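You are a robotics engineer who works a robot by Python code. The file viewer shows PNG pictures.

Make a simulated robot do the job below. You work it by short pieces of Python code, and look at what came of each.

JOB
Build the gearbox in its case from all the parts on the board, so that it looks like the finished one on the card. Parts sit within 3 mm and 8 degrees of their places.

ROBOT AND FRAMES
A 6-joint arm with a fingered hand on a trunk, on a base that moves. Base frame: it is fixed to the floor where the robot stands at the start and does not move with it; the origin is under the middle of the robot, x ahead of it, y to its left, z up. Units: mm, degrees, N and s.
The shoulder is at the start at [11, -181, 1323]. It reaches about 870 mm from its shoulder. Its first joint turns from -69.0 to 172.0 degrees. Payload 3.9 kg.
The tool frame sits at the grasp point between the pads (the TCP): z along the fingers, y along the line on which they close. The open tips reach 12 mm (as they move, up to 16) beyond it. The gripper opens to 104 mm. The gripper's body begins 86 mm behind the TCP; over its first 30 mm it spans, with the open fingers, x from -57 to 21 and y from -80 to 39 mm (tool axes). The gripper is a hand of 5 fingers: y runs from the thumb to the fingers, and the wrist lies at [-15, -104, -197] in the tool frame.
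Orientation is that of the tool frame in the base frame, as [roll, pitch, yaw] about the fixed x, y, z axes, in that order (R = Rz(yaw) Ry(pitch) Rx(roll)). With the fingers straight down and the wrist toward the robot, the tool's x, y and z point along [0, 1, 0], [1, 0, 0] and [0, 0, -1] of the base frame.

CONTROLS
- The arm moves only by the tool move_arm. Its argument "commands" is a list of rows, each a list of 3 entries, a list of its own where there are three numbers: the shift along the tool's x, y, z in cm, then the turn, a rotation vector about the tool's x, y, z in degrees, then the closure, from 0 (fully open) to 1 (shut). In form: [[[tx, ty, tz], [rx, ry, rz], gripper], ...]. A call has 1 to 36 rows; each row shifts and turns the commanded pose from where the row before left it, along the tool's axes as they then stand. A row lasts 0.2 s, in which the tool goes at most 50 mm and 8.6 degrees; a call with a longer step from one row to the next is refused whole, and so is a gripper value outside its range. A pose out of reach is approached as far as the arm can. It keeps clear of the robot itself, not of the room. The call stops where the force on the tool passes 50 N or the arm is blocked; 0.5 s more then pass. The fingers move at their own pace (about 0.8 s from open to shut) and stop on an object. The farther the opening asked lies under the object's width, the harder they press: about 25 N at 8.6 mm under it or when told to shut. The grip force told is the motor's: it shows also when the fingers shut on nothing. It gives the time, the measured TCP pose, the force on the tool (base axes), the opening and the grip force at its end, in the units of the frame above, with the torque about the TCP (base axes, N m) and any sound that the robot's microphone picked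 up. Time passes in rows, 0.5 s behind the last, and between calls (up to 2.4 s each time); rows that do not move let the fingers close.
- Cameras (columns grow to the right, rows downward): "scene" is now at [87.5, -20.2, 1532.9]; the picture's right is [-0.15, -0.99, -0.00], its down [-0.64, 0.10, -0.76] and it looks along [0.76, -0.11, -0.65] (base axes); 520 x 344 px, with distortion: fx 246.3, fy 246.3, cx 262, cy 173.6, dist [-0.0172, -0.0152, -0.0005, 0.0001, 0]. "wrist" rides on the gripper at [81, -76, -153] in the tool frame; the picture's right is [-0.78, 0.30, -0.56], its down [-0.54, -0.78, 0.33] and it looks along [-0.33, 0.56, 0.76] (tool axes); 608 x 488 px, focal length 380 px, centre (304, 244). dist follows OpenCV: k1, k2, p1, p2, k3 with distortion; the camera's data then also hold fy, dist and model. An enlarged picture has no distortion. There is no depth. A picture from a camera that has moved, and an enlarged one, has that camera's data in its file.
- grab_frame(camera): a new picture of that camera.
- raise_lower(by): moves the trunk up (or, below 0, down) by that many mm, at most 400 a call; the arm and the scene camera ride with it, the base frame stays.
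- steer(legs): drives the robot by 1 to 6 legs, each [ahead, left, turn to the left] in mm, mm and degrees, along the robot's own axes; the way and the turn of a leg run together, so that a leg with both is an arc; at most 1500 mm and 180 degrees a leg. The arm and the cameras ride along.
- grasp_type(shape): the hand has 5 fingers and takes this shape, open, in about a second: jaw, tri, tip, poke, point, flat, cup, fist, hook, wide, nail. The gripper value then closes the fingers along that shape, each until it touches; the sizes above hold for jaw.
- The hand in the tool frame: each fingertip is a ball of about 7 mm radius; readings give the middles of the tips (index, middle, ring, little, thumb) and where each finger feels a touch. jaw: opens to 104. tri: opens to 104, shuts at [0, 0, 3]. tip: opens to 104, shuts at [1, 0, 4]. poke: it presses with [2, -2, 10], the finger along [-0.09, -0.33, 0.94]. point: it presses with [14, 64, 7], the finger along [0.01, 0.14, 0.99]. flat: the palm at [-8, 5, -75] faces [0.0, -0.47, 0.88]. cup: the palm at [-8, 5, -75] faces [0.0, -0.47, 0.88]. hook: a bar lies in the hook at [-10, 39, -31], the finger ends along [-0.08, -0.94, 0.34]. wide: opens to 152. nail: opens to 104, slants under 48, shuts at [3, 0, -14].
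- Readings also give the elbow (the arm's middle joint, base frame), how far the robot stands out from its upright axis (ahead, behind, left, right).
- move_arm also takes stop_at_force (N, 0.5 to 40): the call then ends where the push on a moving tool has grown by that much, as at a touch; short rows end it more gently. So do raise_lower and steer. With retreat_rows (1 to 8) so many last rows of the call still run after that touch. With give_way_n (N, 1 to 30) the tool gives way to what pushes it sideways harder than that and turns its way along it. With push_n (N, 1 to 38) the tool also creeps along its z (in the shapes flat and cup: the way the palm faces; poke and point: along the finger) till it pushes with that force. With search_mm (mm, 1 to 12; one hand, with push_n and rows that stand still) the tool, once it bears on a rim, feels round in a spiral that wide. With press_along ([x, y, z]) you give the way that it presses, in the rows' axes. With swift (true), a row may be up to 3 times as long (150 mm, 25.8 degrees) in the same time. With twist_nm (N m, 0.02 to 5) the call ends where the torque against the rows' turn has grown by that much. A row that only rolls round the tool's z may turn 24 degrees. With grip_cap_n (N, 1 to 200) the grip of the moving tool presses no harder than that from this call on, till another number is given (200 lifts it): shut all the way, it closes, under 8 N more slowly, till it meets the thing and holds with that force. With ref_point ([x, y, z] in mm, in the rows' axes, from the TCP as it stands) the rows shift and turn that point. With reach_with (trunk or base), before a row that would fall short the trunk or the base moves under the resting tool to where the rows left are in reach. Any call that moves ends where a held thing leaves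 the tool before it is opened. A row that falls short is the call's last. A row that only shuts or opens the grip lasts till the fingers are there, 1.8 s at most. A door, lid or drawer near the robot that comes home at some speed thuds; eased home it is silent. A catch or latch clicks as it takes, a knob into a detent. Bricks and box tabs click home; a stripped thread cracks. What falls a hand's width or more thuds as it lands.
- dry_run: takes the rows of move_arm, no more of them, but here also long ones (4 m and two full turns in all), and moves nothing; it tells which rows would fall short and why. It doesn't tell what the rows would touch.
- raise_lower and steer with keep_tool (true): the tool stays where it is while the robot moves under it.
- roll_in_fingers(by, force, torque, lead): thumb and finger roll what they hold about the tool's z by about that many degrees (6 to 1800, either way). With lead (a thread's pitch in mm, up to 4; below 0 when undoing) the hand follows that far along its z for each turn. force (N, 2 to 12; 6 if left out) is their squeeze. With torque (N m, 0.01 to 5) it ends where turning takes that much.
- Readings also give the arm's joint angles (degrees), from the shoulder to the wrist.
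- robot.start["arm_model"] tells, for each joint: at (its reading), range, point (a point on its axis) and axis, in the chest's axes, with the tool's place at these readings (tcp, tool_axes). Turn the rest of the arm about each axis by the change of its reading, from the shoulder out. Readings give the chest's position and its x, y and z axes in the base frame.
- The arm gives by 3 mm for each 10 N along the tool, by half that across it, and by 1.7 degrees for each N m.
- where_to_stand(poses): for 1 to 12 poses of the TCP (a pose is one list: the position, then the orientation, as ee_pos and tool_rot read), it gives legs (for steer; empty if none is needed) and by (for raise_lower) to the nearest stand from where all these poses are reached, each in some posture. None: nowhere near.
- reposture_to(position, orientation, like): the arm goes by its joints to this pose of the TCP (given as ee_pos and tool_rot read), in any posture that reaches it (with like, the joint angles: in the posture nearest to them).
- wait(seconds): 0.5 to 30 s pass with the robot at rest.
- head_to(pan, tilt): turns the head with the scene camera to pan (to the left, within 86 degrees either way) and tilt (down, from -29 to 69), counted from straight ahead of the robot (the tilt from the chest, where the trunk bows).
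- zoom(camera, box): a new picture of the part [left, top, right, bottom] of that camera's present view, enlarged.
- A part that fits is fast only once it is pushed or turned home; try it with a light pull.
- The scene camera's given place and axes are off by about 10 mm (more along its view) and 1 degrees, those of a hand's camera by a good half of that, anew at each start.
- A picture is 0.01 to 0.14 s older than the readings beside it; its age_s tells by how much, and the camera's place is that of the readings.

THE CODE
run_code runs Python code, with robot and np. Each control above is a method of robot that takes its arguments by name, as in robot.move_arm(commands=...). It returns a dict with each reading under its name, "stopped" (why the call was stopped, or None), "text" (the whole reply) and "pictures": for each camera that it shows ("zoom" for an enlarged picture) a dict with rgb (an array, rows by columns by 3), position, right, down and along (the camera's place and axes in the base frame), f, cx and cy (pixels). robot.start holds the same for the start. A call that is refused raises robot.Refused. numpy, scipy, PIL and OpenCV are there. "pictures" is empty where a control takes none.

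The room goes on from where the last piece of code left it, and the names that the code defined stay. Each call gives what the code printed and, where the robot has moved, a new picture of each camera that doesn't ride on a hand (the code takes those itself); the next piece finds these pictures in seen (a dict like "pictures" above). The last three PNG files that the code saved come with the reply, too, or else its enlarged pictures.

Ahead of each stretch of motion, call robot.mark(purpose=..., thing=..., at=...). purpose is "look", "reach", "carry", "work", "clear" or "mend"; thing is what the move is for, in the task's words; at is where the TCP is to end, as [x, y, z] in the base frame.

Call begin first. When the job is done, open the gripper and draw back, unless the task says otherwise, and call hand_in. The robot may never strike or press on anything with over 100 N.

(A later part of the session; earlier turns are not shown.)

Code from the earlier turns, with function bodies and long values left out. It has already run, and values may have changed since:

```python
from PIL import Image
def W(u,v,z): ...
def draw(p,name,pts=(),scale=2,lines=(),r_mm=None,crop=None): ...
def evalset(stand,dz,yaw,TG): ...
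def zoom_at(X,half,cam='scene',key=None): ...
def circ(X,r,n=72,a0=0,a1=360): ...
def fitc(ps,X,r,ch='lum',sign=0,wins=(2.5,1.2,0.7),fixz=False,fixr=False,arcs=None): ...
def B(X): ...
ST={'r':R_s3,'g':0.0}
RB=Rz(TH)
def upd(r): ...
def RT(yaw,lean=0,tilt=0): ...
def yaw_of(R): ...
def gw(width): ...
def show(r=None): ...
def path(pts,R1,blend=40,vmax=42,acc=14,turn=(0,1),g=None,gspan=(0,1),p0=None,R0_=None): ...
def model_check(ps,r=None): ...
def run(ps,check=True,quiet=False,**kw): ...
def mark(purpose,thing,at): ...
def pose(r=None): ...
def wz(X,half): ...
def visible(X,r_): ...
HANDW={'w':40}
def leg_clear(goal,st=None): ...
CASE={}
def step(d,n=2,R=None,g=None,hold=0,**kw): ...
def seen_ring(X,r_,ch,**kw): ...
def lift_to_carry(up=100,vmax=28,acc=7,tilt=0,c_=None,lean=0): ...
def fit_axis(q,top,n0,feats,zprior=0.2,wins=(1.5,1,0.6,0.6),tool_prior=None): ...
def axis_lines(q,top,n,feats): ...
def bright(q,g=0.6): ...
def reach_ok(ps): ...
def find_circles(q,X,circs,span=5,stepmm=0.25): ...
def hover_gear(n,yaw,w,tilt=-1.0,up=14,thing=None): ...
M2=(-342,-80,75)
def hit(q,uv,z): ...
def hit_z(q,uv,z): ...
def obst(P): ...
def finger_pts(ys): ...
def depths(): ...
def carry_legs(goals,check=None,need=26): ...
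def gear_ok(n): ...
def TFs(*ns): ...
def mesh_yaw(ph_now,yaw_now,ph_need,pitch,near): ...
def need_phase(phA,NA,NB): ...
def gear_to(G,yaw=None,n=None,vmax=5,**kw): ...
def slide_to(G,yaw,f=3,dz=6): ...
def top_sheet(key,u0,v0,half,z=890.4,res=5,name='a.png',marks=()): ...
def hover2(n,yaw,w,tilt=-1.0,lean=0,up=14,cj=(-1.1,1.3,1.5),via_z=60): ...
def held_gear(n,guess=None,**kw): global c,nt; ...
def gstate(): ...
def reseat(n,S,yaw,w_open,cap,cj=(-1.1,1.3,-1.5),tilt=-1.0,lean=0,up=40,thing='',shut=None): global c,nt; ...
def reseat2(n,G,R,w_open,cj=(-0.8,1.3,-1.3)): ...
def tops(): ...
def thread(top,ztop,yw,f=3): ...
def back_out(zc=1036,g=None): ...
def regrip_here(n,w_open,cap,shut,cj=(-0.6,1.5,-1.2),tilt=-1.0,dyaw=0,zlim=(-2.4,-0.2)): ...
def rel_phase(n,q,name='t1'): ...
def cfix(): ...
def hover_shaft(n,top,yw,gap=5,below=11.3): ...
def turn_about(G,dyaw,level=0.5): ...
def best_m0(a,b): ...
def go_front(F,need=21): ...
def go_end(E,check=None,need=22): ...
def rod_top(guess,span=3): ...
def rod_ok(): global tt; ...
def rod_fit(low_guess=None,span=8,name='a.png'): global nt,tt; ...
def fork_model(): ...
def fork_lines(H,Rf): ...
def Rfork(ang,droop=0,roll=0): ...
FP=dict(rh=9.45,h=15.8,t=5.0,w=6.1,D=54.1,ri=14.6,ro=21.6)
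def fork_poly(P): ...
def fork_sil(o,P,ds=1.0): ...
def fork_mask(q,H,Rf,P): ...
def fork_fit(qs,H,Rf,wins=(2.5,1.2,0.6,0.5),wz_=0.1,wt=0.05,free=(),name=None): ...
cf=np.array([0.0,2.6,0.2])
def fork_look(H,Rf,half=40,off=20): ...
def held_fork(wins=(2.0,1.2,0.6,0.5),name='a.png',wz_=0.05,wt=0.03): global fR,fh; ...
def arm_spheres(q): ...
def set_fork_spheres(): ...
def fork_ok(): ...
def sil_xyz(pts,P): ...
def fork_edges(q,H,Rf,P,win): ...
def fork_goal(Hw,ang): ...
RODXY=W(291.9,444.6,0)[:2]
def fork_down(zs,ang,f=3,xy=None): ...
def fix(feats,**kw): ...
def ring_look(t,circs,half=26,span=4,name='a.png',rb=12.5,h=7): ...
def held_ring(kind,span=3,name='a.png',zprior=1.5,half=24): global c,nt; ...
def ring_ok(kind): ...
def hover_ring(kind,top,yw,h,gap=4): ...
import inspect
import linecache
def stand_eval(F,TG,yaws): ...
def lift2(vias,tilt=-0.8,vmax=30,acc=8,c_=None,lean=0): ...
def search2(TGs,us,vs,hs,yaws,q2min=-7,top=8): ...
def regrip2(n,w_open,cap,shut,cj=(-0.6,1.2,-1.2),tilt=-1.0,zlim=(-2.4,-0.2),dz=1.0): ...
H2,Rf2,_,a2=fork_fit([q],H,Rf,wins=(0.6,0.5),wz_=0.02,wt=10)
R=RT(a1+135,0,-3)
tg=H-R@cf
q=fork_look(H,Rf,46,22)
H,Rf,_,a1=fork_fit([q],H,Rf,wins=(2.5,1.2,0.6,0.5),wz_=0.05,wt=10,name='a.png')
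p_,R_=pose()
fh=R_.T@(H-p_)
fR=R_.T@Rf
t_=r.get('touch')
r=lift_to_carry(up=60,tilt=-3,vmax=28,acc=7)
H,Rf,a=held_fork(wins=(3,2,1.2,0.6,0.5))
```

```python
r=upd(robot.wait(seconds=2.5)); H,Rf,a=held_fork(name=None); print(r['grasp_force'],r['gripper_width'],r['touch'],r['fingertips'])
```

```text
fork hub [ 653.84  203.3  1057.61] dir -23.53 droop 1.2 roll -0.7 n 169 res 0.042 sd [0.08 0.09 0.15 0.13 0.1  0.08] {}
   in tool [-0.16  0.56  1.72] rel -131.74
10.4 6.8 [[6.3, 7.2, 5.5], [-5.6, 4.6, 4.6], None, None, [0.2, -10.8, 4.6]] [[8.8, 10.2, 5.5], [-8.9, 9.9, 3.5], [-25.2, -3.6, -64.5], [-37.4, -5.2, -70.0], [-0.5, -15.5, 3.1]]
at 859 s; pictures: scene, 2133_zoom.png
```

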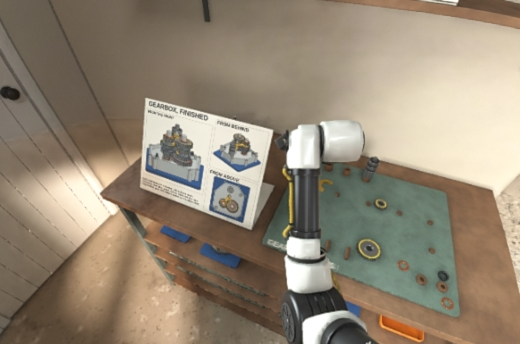

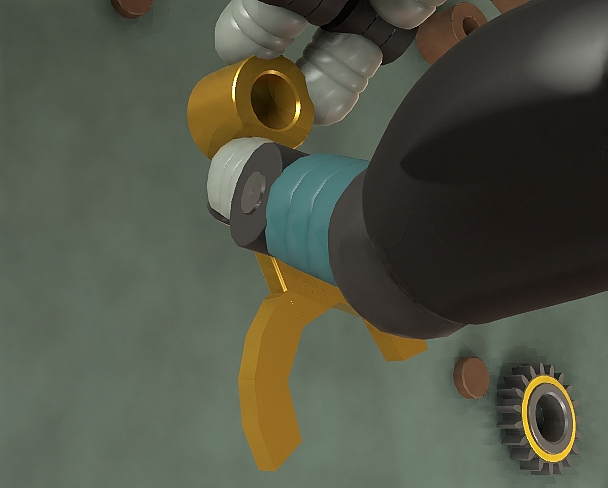

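```python
ok=go_end((-338,228,36.5),fork_ok); print(ok); show()
e=cfix(); tops(); H,Rf,a=held_fork()
q=wz(CASE['topRod'],12); t=find_circles(q,CASE['topRod'],[(0,3.75,'lum',0),(1.1,4.95,'lum',0)],3,0.1); print('rod',B(t).round(2),visible(CASE['topRod'],5))
x,q=seen_ring(CASE['grnL'],22.75,'green')
f=fitc([wz(W(267.3,396.5,976.2),20)],W(267.3,396.5,976.2),12.93,'lum',0,wins=(1.0,0.6),fixz=True); print('grnL hub',B(f[0]).round(2),f[1:])
```

```text
drove [-143.6, 1118.9, -46.21] -> [-140.6, 1117.4, -46.3] stand [-333.9 -596.    71.9] clear {'card': 32, 'wall': 286, 'brk': 546, 'shelf': 244, 'base': 80, 'basewall': 69, 'shafts': 163} t 865.5  {'cut short': 'leg 1'} gf 10.6
fork hub [  29.6  -147.55 1057.84] dir -70.71 droop 2.7 roll -1.6 n 169 res 0.077 sd [0.11 0.04 0.15 0.12 0.11 0.08] {}
   in tool [0.92 0.01 0.96] rel -132.42
    [[8.1, 6.0, 4.6], [-4.7, 5.2, 4.0], None, None, [0.3, -10.8, 5.0]]
drove [492.4, 154.8, 3.09] -> [517.0, 152.0, 2.5] stand [-329.5  -57.2   74.4] clear {'card': 39, 'wall': 106, 'brk': 172, 'shelf': 121, 'base': 67, 'basewall': 62, 'shafts': 554} t 869.7  {} gf 10.2
fork hub [   7.14  405.22 1058.37] dir -66.76 droop 1.4 roll -1.3 n 160 res 0.121 sd [0.14 0.04 0.17 0.14 0.13 0.09] {}
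   in tool [0.51 0.25 0.85] rel -131.37
    [[8.5, 6.2, 4.7], [-5.9, 5.1, 3.0], None, None, [1.3, -10.1, 3.4]]
drove [234.3, 171.8, -37.91] -> [231.7, 175.3, -38.0] stand [-342.   227.7   36.4] clear {'card': 93, 'wall': 82, 'brk': 86, 'shelf': 106, 'base': 50, 'basewall': 40, 'shafts': 343} t 872.6  {} gf 11.2
fork hub [ 213.8   388.35 1057.14] dir -105.24 droop 0.9 roll -1.3 n 159 res 0.096 sd [0.11 0.07 0.16 0.12 0.16 0.09] {}
   in tool [0.41 0.6  0.99] rel -131.74
    [[7.8, 7.2, 4.6], [-5.1, 4.7, 3.8], None, None, [1.2, -10.2, 3.3]]
True
t 872.6 TCP [ 208.3  389.1 1058.1] yaw 26.5 z-axis [ 0.044  0.024 -0.999] F [-0.9  0.5 -0.5] w 7.3 gf 11.2 stand [-342.   227.7   36.4] q [30.0, -11.0, 106.0, -17.0, -95.0, 4.0]
     {'touch': [[7.8, 7.2, 4.6], [-5.1, 4.7, 3.8], None, None, [1.2, -10.2, 3.3]]}
fix(7): true TCP [ 209.19  388.35 1057.89] yaw 26.8 z-axis [ 0.046  0.021 -0.999] bias [-2.5 -3.   1.1] [-0.19 -0.1   0.28] res 0.04
topL [ 265.85  397.54 1008.4 ] 0.24 [54]
topR [ 315.48  396.56 1008.4 ] 0.14 [53]
fork hub [ 209.65  389.06 1056.85] dir -105.03 droop 0.6 roll -1.2 n 155 res 0.087 sd [0.11 0.08 0.16 0.12 0.15 0.09] {}
   in tool [0.43 0.67 1.07] rel -131.83
rod [291.4 447.4 994.4] True
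held: tool [-18.83  51.12  91.78] bench [267.49 396.48 968.85] lean deg (u,v) [0.  0.2] res 0.03 65
grnL hub [268.01 396.49 976.2 ] (np.float64(12.974541380167631), 0.020383686941981338, [45])
at 873 s; pictures: scene, a.png
```

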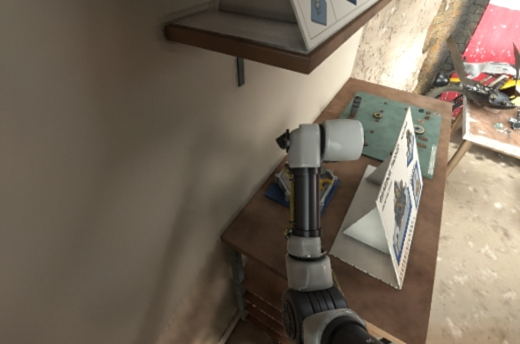

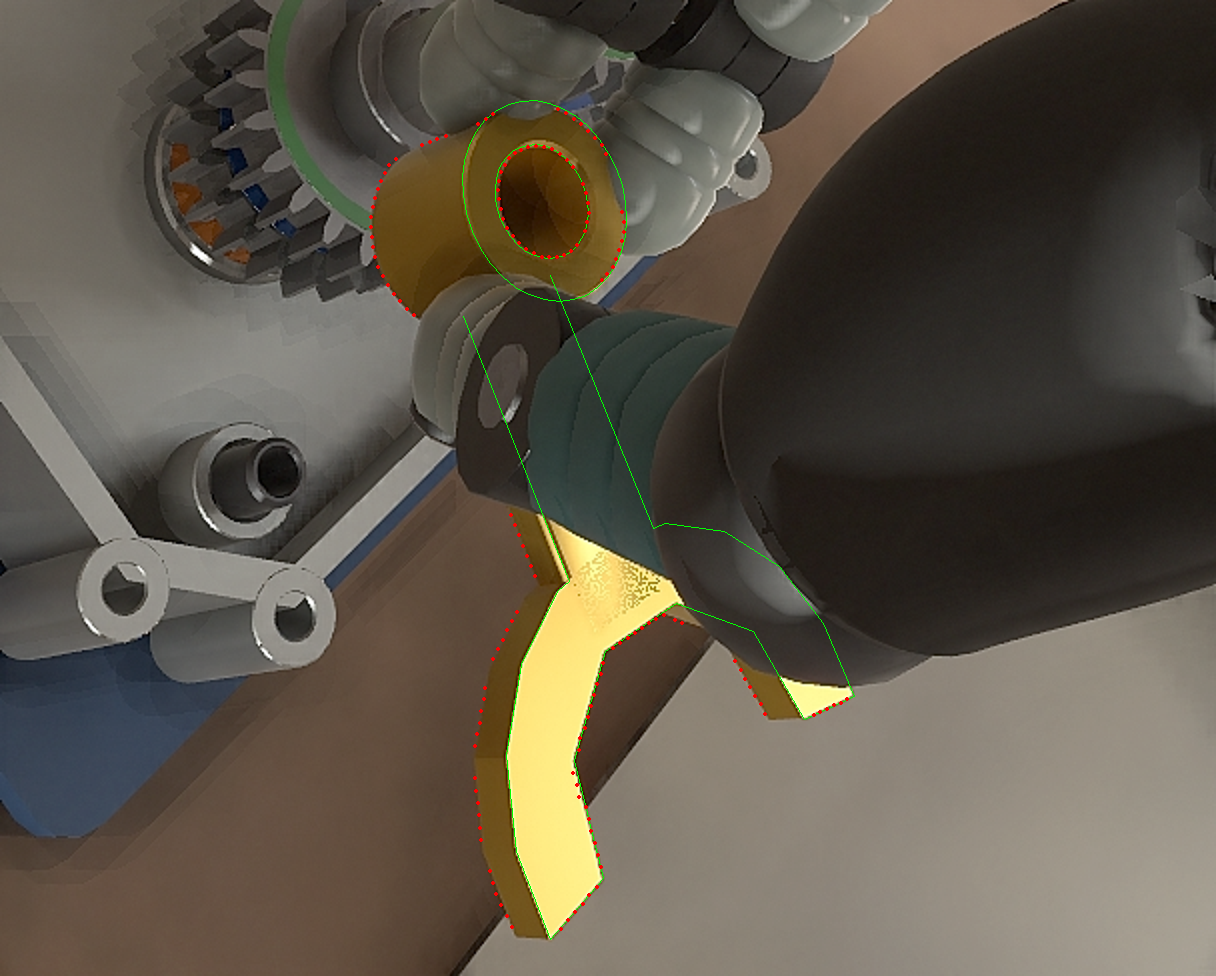

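```python
CASE['topR']=W(316.2,396.45,1008.4); CASE['topL']=W(266.75,396.3,1008.4)
set_fork_spheres()
t,R=fork_goal(np.r_[RODXY,994.4+16+4.5],-116.9); print(yaw_of(R),(RB.T@R[:,2]).round(3))
ps=path([t+[0,0,26],t],R,vmax=26,acc=7,blend=12,turn=(0,0.65))
for p,Rr,_ in ps:
    Hh=p+Rr@fh; Rf_=Rr@fR; print(B(Hh).round(1),'prong centre',B(Hh+Rf_@[54.1,0,-16]).round(1))
print(model_check(ps+[(t-[0,0,32],R,1)]),reach_ok(ps+[(t-[0,0,32],R,1)]))
```

```text
14.994256022744379 [ 0.063 -0.008 -0.998]
[ 214.8  392.6 1055.8] prong centre [ 199.7  340.8 1039.3]
[ 225.2  399.5 1053.8] prong centre [ 208.4  348.2 1037.4]
[ 240.7  410.  1050.8] prong centre [ 221.5  359.5 1034.6]
[ 259.9  423.  1047.1] prong centre [ 237.7  373.7 1031. ]
[ 279.1  435.9 1043.4] prong centre [ 254.6  387.7 1027.4]
[ 291.4  444.2 1033.8] prong centre [ 266.9  396.  1017.8]
[ 291.9  444.6 1021.2] prong centre [ 267.4  396.4 1005.2]
[ 291.9  444.6 1014.9] prong centre [267.4 396.4 998.9]
{'card': 92, 'wall': 23, 'shelf': 110, 'brk': 45, 'ik': 0, 'lim': 13} True
at 873 s; pictures: scene
```

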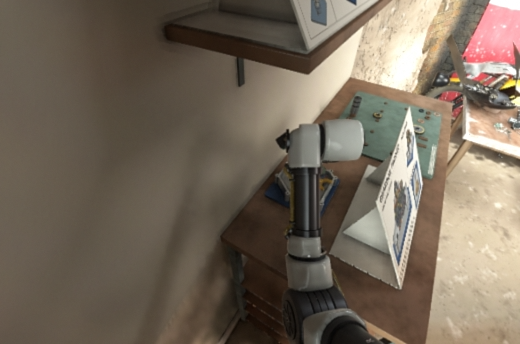

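```python
ps2=ps[:6]+[(t+[0,0,z],R,ST['g']) for z in (13,6,0)]
r=run(ps2); e=cfix(); H,Rf,a=held_fork(wins=(2.5,1.5,1.0,0.6,0.5))
print('hub bottom',B(H-16*Rf[:,2]).round(2),'prong centre',B(H+Rf@[54.1,0,-16]).round(2))
g=robot.grab_frame(camera='wrist')['pictures']['wrist']
Image.fromarray(bright(g,0.6)['rgb']).resize((1216,976),Image.BICUBIC).save('w.png')
```

```text
check {'card': 92, 'wall': 23, 'shelf': 110, 'brk': 45, 'ik': 0, 'lim': 13} 9 rows
t 874.8 TCP [ 291.6  444.1 1016.3] yaw 15.1 z-axis [ 0.066 -0.008 -0.998] F [-0.1  0.4  0. ] w 7.3 gf 11.5 stand [-342.   227.6   36.4] q [41.0, -10.0, 74.0, -25.0, -77.0, 22.0]
     {'touch': [[8.0, 7.3, 4.1], [-5.3, 4.5, 3.0], None, None, [0.9, -10.1, 2.7]], "joints allow a turn about the tool's z of": [70.0, -100.0]}
fix(5): true TCP [ 292.05  444.58 1015.28] yaw 15.2 z-axis [ 0.069 -0.004 -0.998] bias [-2.1 -2.5  0.1] [-0.01 -0.27  0.41] res 0.04
fork hub [ 292.81  445.13 1014.16] dir -116.86 droop 0.3 roll 0.3 n 155 res 0.079 sd [0.09 0.1  0.15 0.11 0.14 0.08] {}
   in tool [0.36 0.8  1.17] rel -132.06
hub bottom [292.91 445.16 998.16] prong centre [268.47 396.9  997.91]
at 875 s; pictures: scene, a.png, w.png
```

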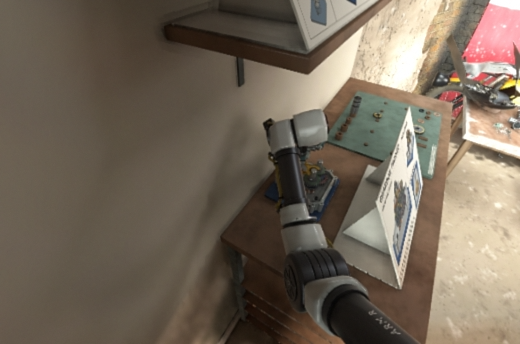

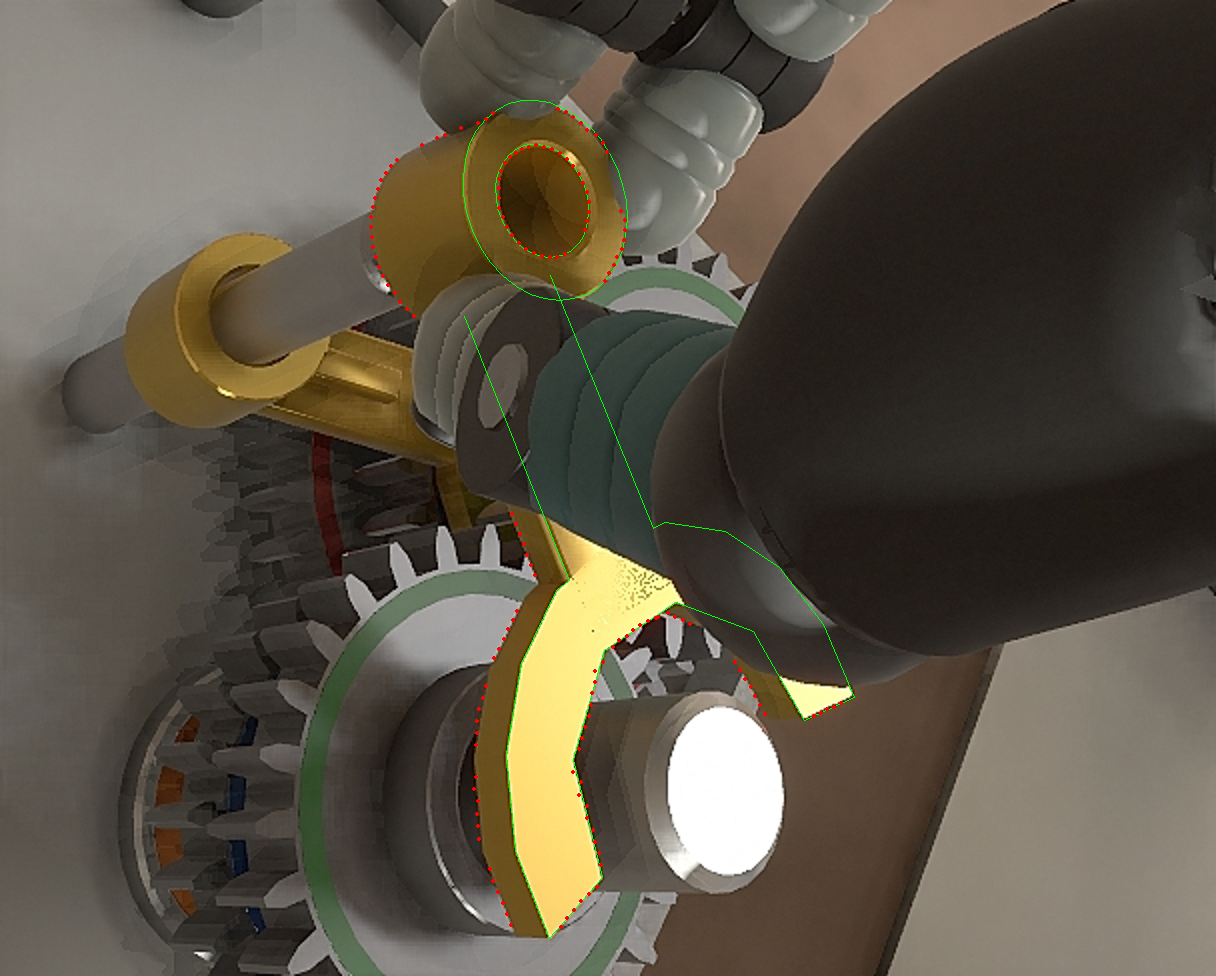

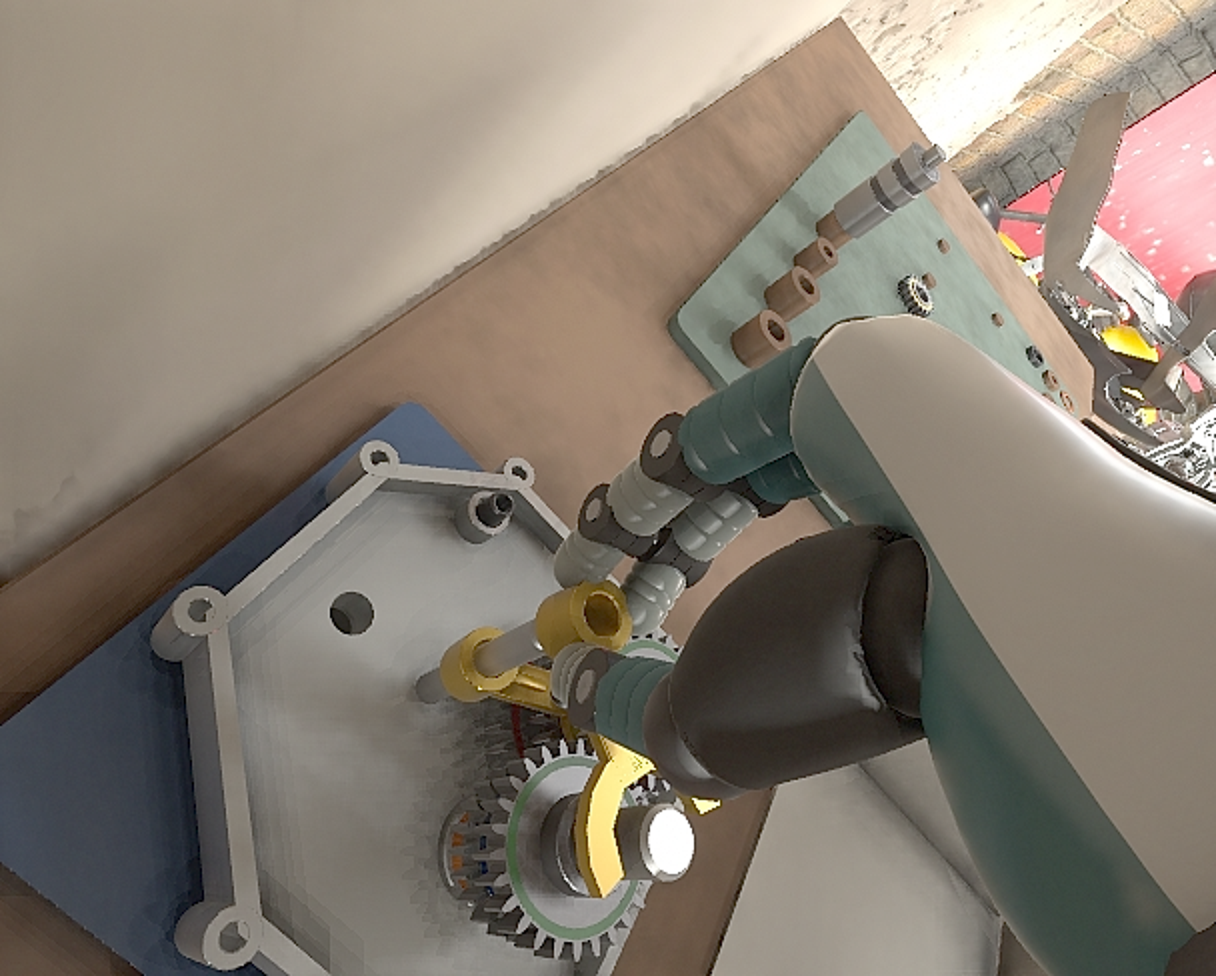

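```python
r=fork_down([997.5,995.5,993,990,986,982,979],-116.9)
e=cfix(); BORE=False; H,Rf,a=held_fork(wins=(2.0,1.2,0.6,0.5))
print('hub bottom',B(H-16*Rf[:,2]).round(2),'prong centre',B(H+Rf@[54.1,0,-16]).round(2))
X=W(267.6,396.5,976.2); q=wz(X,28)
f=fitc([q],X,12.95,'lum',0,wins=(1.0,0.6),fixz=True,fixr=True); print('grnL hub',B(f[0]).round(2),f[1:])
x,qq=seen_ring(CASE['grnL'],22.75,'green')
T_=lambda V,z:H+np.c_[V,np.full(len(V),z)]@Rf.T
draw(bright(q,0.7),'b.png',lines=[circ(f[0],12.95),(T_(fork_poly(FP),-11),(255,0,0))],scale=2)
```

```text
check {'card': 108, 'wall': 24, 'shelf': 151, 'brk': 61, 'ik': 0, 'lim': 14} 7 rows
t 876.5 TCP [ 292.7  441.6 1010.3] yaw 15.2 z-axis [ 0.062 -0.01  -0.998] F [0.7 0.5 0.1] w 7.7 gf 10.9 stand [-342.   227.6   36.4] q [40.0, -9.0, 74.0, -25.0, -77.0, 22.0]
    stopped in row 6: the force on the tool changed by as much as was asked; the commanded pose now lies on the row's line, as far along as the tool got {'touch': [[7.7, 5.4, 4.1], [-5.9, 5.0, 3.0], None, None, [0.5, -9.8, 3.2]], "joints allow a turn about the tool's z of": [70.0, -100.0], 'stopped in row 6': "the force on the tool changed by as much as was asked; the commanded pose now lies on the row's line, as far along as the tool got"}
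fix(5): true TCP [ 290.6   442.45 1010.44] yaw 15.19 z-axis [ 0.06  -0.008 -0.998] bias [-4.2 -1.6  0.2] [ 0.12 -0.2   0.41] res 0.06
fork hub [ 290.67  442.89 1009.91] dir -116.26 droop 1.1 roll 1.2 n 111 res 0.073 sd [0.12 0.12 0.17 0.25 0.27 0.12] {}
   in tool [0.42 0.16 0.53] rel -131.46
hub bottom [291.1  443.03 993.91] prong centre [267.17 394.52 992.87]
grnL hub [267.65 396.01 976.2 ] (np.float64(12.949927069462282), 0.16678588325784638, [44])
held: tool [-37.81 -36.76  41.24] bench [267.53 396.02 968.09] lean deg (u,v) [-0.2 -0.2] res 0.03 87
at 879 s; pictures: scene, a.png, b.png
```

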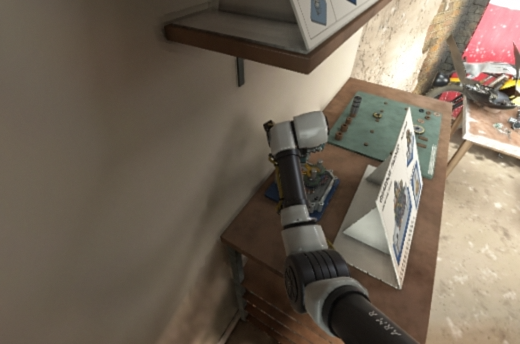

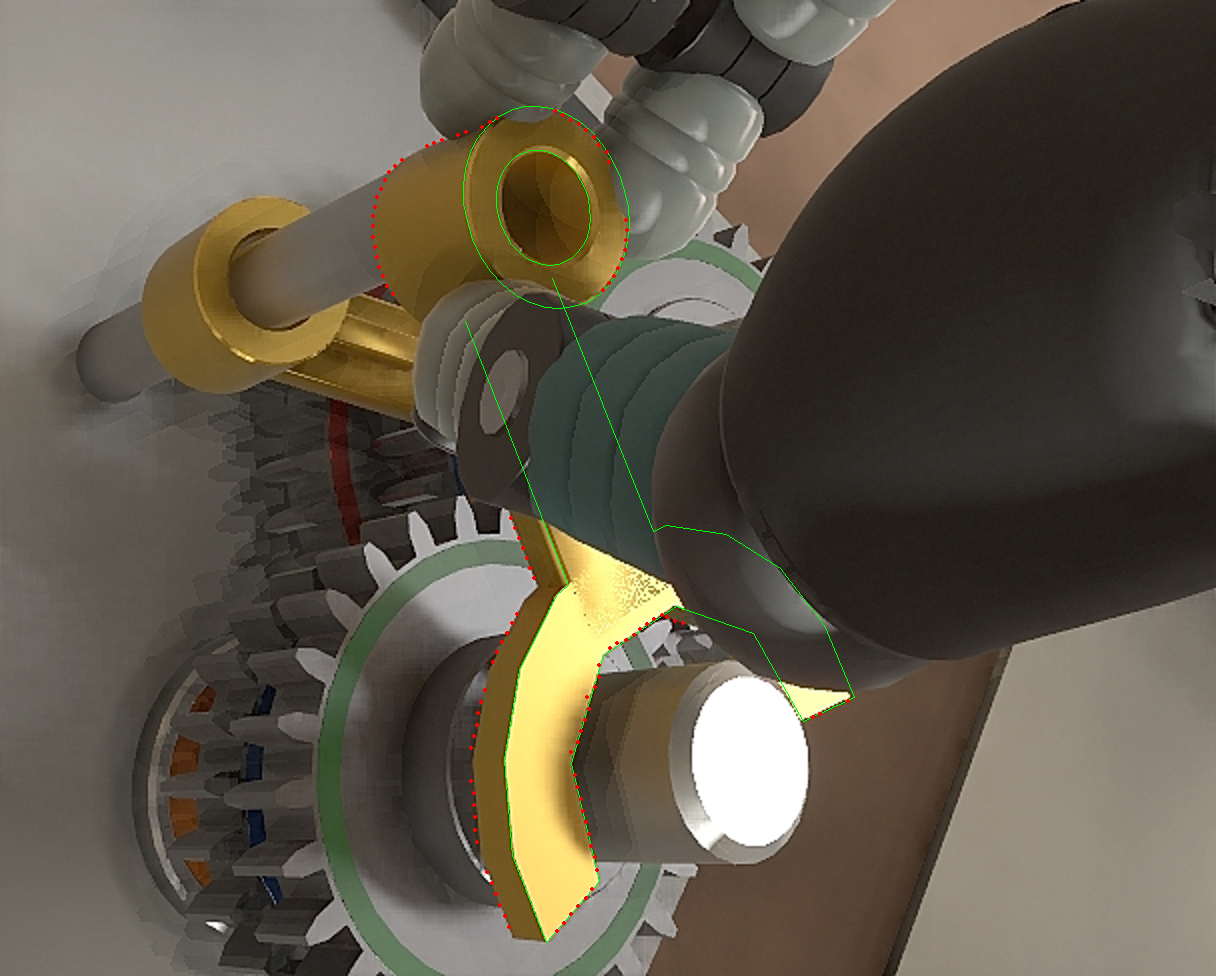

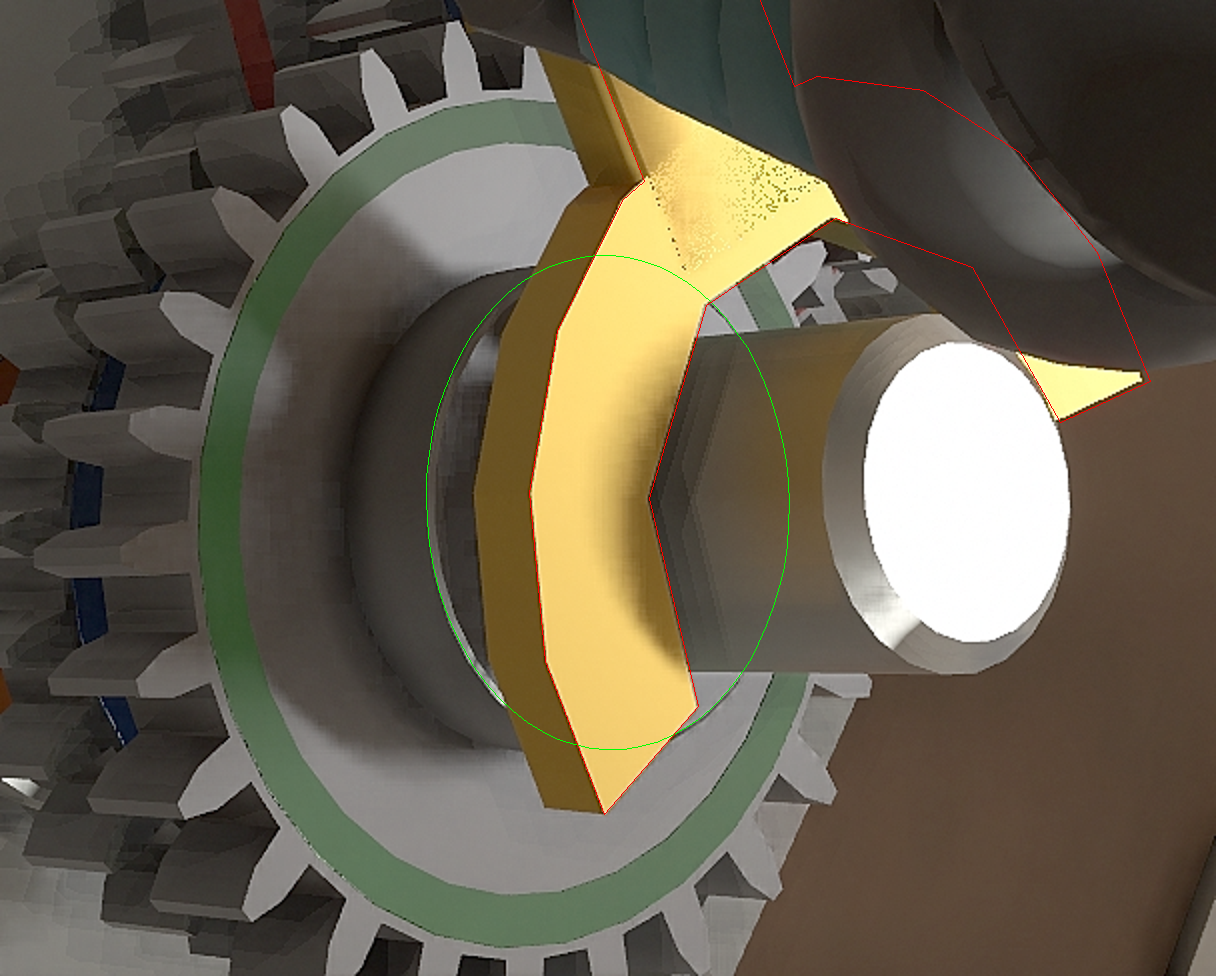

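```python
q=wz(CASE['topRod']-[0,0,6],22)
RS=[('s',4,26,4.95,'lum',0,-1),('s',4,26,4.95,'lum',0,1)]
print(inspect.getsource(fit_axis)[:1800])
top0=np.r_[RODXY,994.4]
T_=lambda V,z:H+np.c_[V,np.full(len(V),z)]@Rf.T; an=np.radians(np.linspace(0,360,37)); cr=np.c_[np.cos(an),np.sin(an)]
draw(bright(q,0.7),'a.png',lines=axis_lines(q,top0,np.array([0,0,1.]),RS)+[circ(top0,4.95),(T_(cr*9.5,-16),(255,0,0)),(T_(cr*5.4,-16),(255,0,0)),(T_(cr*9.5,0),(255,0,0))],scale=2)
```

```text
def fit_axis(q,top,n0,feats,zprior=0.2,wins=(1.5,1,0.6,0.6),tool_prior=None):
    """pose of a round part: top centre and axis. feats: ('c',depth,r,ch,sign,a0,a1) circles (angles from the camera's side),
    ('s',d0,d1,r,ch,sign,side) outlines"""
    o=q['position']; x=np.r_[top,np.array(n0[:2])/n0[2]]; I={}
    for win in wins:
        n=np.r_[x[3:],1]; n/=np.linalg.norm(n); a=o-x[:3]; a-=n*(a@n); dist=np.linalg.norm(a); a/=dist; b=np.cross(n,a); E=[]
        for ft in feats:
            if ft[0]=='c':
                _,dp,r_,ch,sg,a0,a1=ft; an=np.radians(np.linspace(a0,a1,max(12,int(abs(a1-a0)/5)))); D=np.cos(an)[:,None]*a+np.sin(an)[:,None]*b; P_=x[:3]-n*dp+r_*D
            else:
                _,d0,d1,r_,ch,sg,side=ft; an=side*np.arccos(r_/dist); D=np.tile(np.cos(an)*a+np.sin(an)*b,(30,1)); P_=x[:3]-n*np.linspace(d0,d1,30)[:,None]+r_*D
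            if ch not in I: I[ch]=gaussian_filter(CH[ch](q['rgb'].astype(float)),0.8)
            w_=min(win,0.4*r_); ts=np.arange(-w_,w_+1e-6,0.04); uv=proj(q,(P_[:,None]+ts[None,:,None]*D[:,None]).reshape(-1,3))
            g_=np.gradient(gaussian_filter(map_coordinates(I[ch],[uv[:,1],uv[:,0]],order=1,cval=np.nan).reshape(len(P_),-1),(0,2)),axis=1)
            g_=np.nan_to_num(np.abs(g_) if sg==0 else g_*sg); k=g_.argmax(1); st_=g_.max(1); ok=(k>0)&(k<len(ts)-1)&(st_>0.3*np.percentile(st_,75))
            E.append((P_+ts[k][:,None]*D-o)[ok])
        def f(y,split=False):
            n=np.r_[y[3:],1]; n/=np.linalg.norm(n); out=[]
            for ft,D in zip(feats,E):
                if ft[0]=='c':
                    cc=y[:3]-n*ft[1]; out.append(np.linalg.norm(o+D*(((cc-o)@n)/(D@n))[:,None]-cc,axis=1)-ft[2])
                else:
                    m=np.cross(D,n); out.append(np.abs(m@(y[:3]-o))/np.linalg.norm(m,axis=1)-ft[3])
at 881 s; pictures: a.png
```

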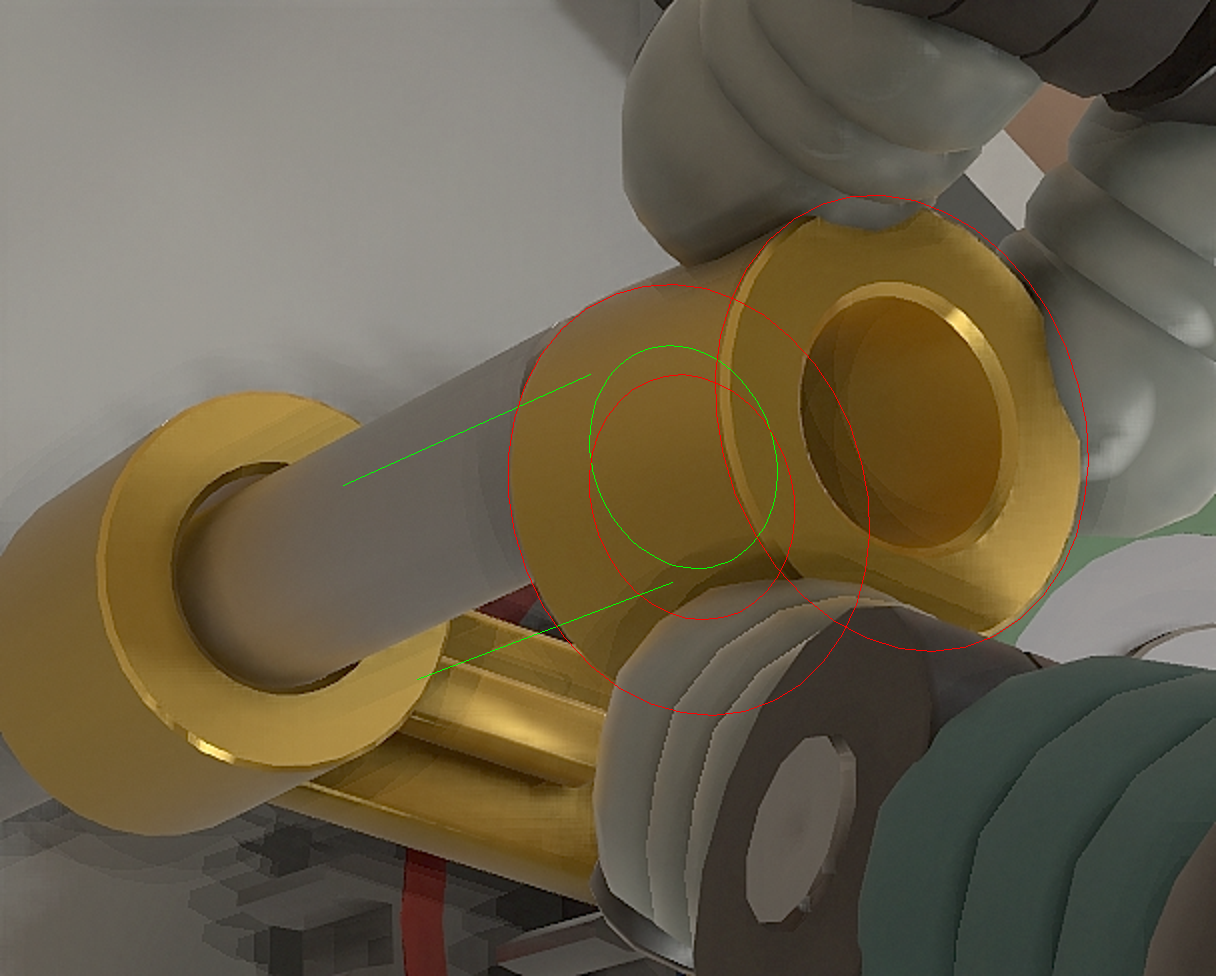

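```python
q=wz(CASE['topRod']-[0,0,36],40)
piv=W(291.7,444.5,908)
RS=[('s',8,30,4.95,'lum',0,-1),('s',8,26,4.95,'lum',0,1),('s',58,70,4.95,'lum',0,-1),('s',58,70,4.95,'lum',0,1)]
top0=W(291.7,447.4,994.4); n0=(top0-piv)/np.linalg.norm(top0-piv)
tp,nn,e=fit_axis(q,top0,n0,RS,zprior=3,wins=(1.2,0.8,0.6)); print(B(tp).round(2),np.degrees(RB.T@nn)[:2].round(2),e)
a_=q['position']-tp; a_=RB.T@a_; print('view dir',np.degrees(np.arctan2(a_[1],a_[0])))
draw(bright(q,0.7),'a.png',lines=axis_lines(q,tp,nn,RS)+[circ(tp,4.95),(circ(W(291.7,444.5,918),5.16),(255,0,0))],scale=2)
z=zoom_at(W(292,445,985),40); Image.fromarray(bright(z,0.6)['rgb']).resize((1560,1032),Image.BICUBIC).save('s.png')
print(B(CASE['forkL'][0]),B(CASE['rod']))
```

```text
[291.58 447.9  994.4 ] [0.35 1.4 ] [(30, 0.01, 0.01), (24, 0.01, 0.04), (24, -0.0, 0.0), (18, 0.0, 0.0)]
view dir 154.26990869576522
[292.29749389 446.02252634 960.38975103] [291.842778   444.4955688  918.00000009]
at 884 s; pictures: a.png, s.png
```

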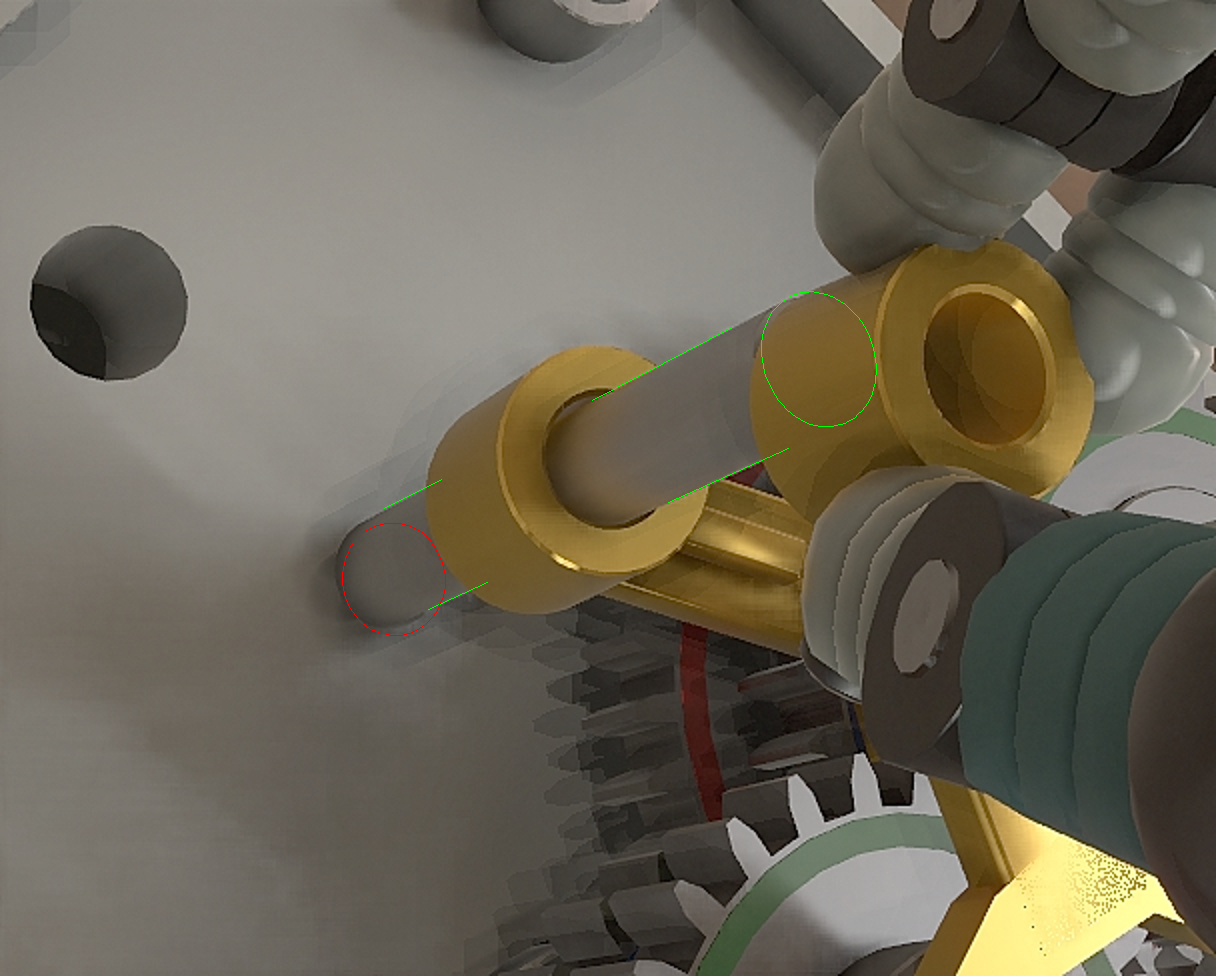

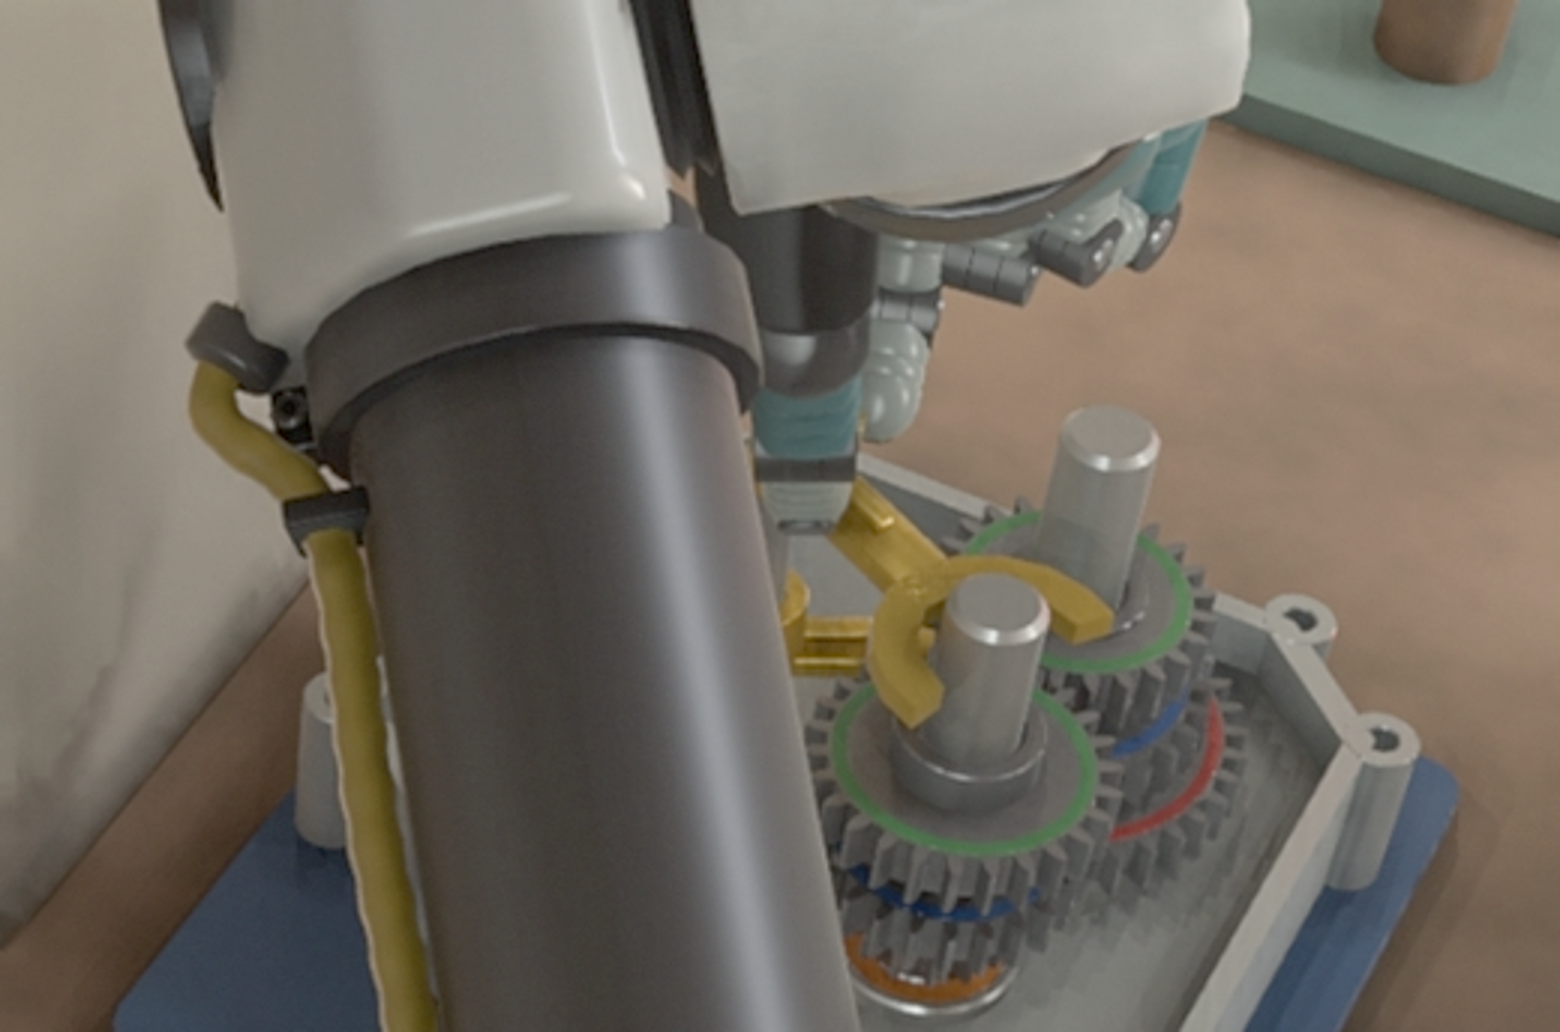

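```python
mark('carry','upper fork',W(291.5,447.4,985))
xy=W(291.6,447.8,0)[:2]
ps=[(*fork_goal(np.r_[W(291.2,444.2,0)[:2],996.3+16],-116.4),ST['g']),(*fork_goal(np.r_[W(291.5,446.5,0)[:2],996.8+16],-115.9),ST['g']),(*fork_goal(np.r_[xy,996.5+16],-115.4),ST['g'])]
r=run(ps); e=cfix(); BORE=True; H,Rf,a=held_fork(wins=(2.0,1.2,0.6,0.5),name=None)
print('hub bottom',B(H-16*Rf[:,2]).round(2),'prong centre',B(H+Rf@[54.1,0,-16]).round(2))
q=wz(CASE['topRod']-[0,0,30],36)
tp,nn,e=fit_axis(q,tp,nn,RS,zprior=3,wins=(1.2,0.8,0.6)); print('rod top',B(tp).round(2),np.degrees(RB.T@nn)[:2].round(2),e)
T_=lambda V,z:H+np.c_[V,np.full(len(V),z)]@Rf.T
draw(bright(q,0.7),'a.png',lines=axis_lines(q,tp,nn,RS)+[circ(tp-[0,0,1.1],4.95),(circ(W(291.8,444.5,918),5.16),(255,0,0)),(T_(cr*9.5,-16),(255,0,0)),(T_(cr*5.4,-16),(255,0,0))],scale=2)
```

```text
check {'card': 108, 'wall': 21, 'shelf': 149, 'brk': 57, 'ik': 0, 'lim': 14} 3 rows
t 885.4 TCP [ 289.6  447.6 1012.3] yaw 15.8 z-axis [ 0.033 -0.013 -0.999] F [-0.3  0.2 -0.5] w 6.7 gf 11.0 stand [-342.   227.6   36.4] q [42.0, -9.0, 71.0, -24.0, -78.0, 22.0]
     {'touch': [[6.7, 6.8, 5.0], [-4.8, 6.6, 2.9], None, None, [0.0, -10.5, 3.3]], "joints allow a turn about the tool's z of": [70.0, -90.0]}
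fix(5): true TCP [ 291.44  446.81 1012.6 ] yaw 15.77 z-axis [ 0.032 -0.013 -0.999] bias [-2.3 -2.4  0.5] [ 0.14 -0.14  0.43] res 0.04
fork hub [ 292.2   447.03 1011.18] dir -116.76 droop -1.4 roll -0.9 n 163 res 0.083 sd [0.08 0.09 0.16 0.11 0.15 0.08] {}
   in tool [0.04 0.75 1.44] rel -132.53
hub bottom [291.81 446.8  995.19] prong centre [267.46 398.51 996.5 ]
rod top [290.87 447.09 994.4 ] [-0.21  1.43] [(24, 0.01, 0.03), (28, 0.01, 0.07), (23, 0.0, 0.0), (17, 0.01, 0.01)]
at 885 s; pictures: scene, a.png
```

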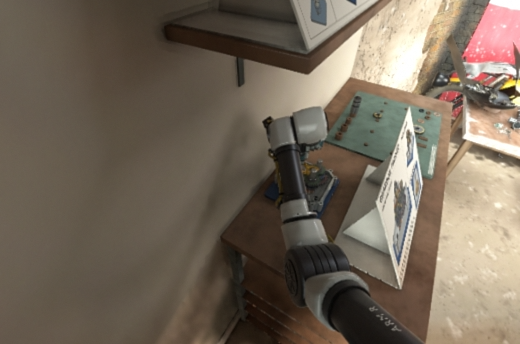

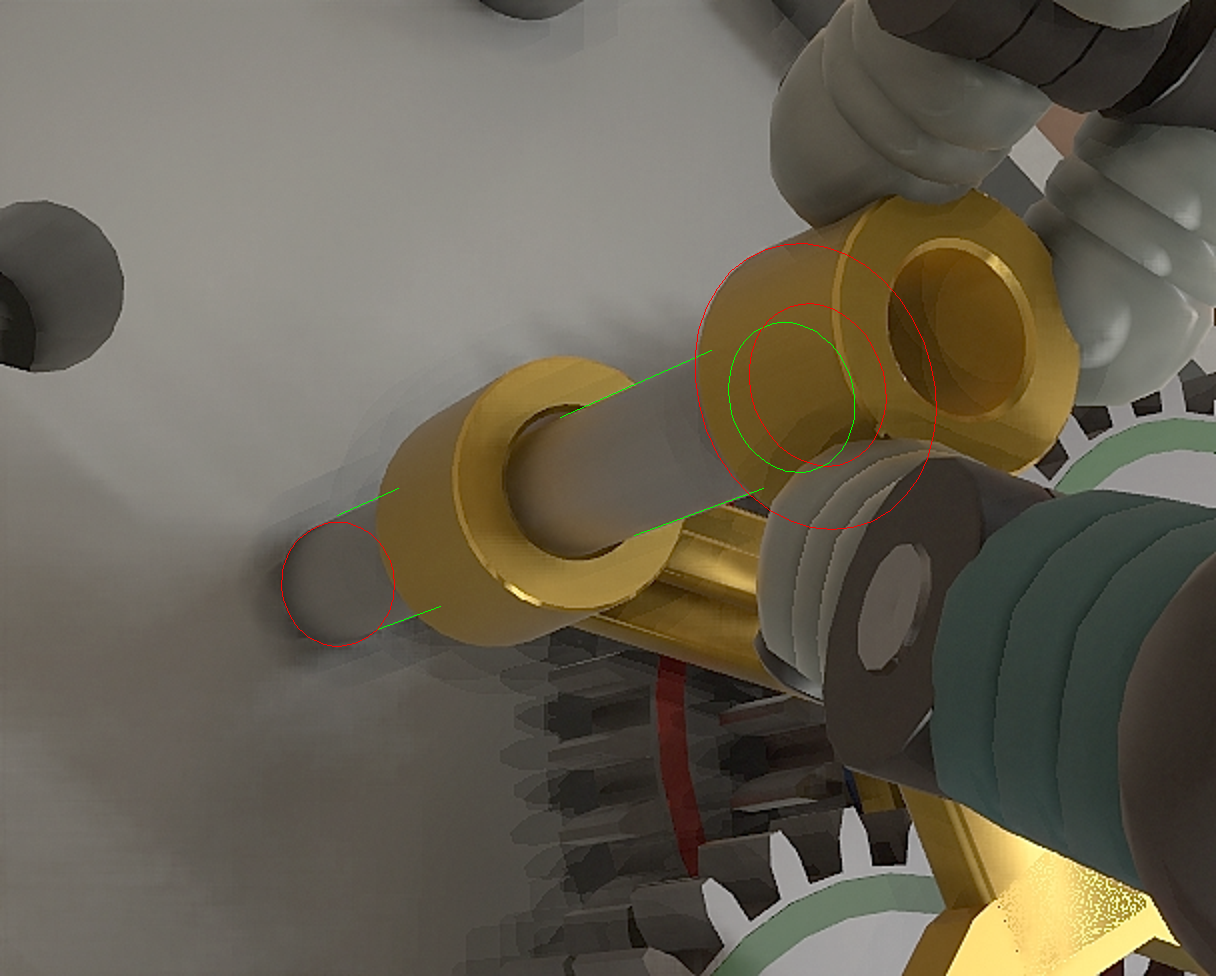

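```python
def rodxy(z): return W(291.1+(994.4-z)*0.004,447.1-(994.4-z)*0.027,0)[:2]
ps=[(*fork_goal(np.r_[rodxy(z),z+16],a_),ST['g']) for z,a_ in ((994.5,-116),(992.5,-115.6),(990,-115.3),(986.5,-115.3),(983,-115.3),(979.5,-115.3))]
r=run(ps,stop_at_force=3)
e=cfix(); BORE=False; H,Rf,a=held_fork(wins=(2.0,1.2,0.6,0.5))
print('hub bottom',B(H-16*Rf[:,2]).round(2),'prong centre',B(H+Rf@[54.1,0,-16]).round(2))
x,qq=seen_ring(CASE['grnL'],22.75,'green'); Gc=np.r_[x[:2],976.3]
print('gear hub in fork frame',(Rf.T@(Gc-H)-[54.1,0,-16]).round(2))
z=zoom_at(W(275,410,975),40); Image.fromarray(bright(z,0.6)['rgb']).resize((1560,1032),Image.BICUBIC).save('s.png')
```

```text
check {'card': 105, 'wall': 25, 'shelf': 154, 'brk': 63, 'ik': 0, 'lim': 14} 6 rows
t 887.1 TCP [289.5 446.1 996.8] yaw 17.5 z-axis [ 0.054  0.006 -0.998] F [ 0.9 -0.5  0.3] w 6.7 gf 10.7 stand [-342.   227.6   36.4] q [39.0, -9.0, 73.0, -23.0, -75.0, 21.0]
     {'touch': [[6.5, 6.8, 4.5], [-4.7, 5.9, 2.6], None, None, [0.8, -10.6, 3.2]], "joints allow a turn about the tool's z of": [70.0, -100.0]}
fix(5): true TCP [289.84 446.31 995.95] yaw 17.49 z-axis [ 0.057  0.005 -0.998] bias [-1.9 -2.1 -0.3] [ 0.11 -0.28  0.44] res 0.05
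fork hub [290.1  446.58 995.02] dir -114.27 droop 1.0 roll 0.9 n 104 res 0.068 sd [0.15 0.11 0.22 0.23 0.28 0.21] {}
   in tool [0.2  0.27 0.95] rel -131.76
hub bottom [290.43 446.74 979.02] prong centre [268.2  397.43 978.08]
held: tool [-41.41 -37.89  27.58] bench [267.75 395.59 966.79] lean deg (u,v) [0.4 0.4] res 0.05 84
gear hub in fork frame [ 1.89  0.32 -1.75]
at 890 s; pictures: scene, a.png, s.png
```

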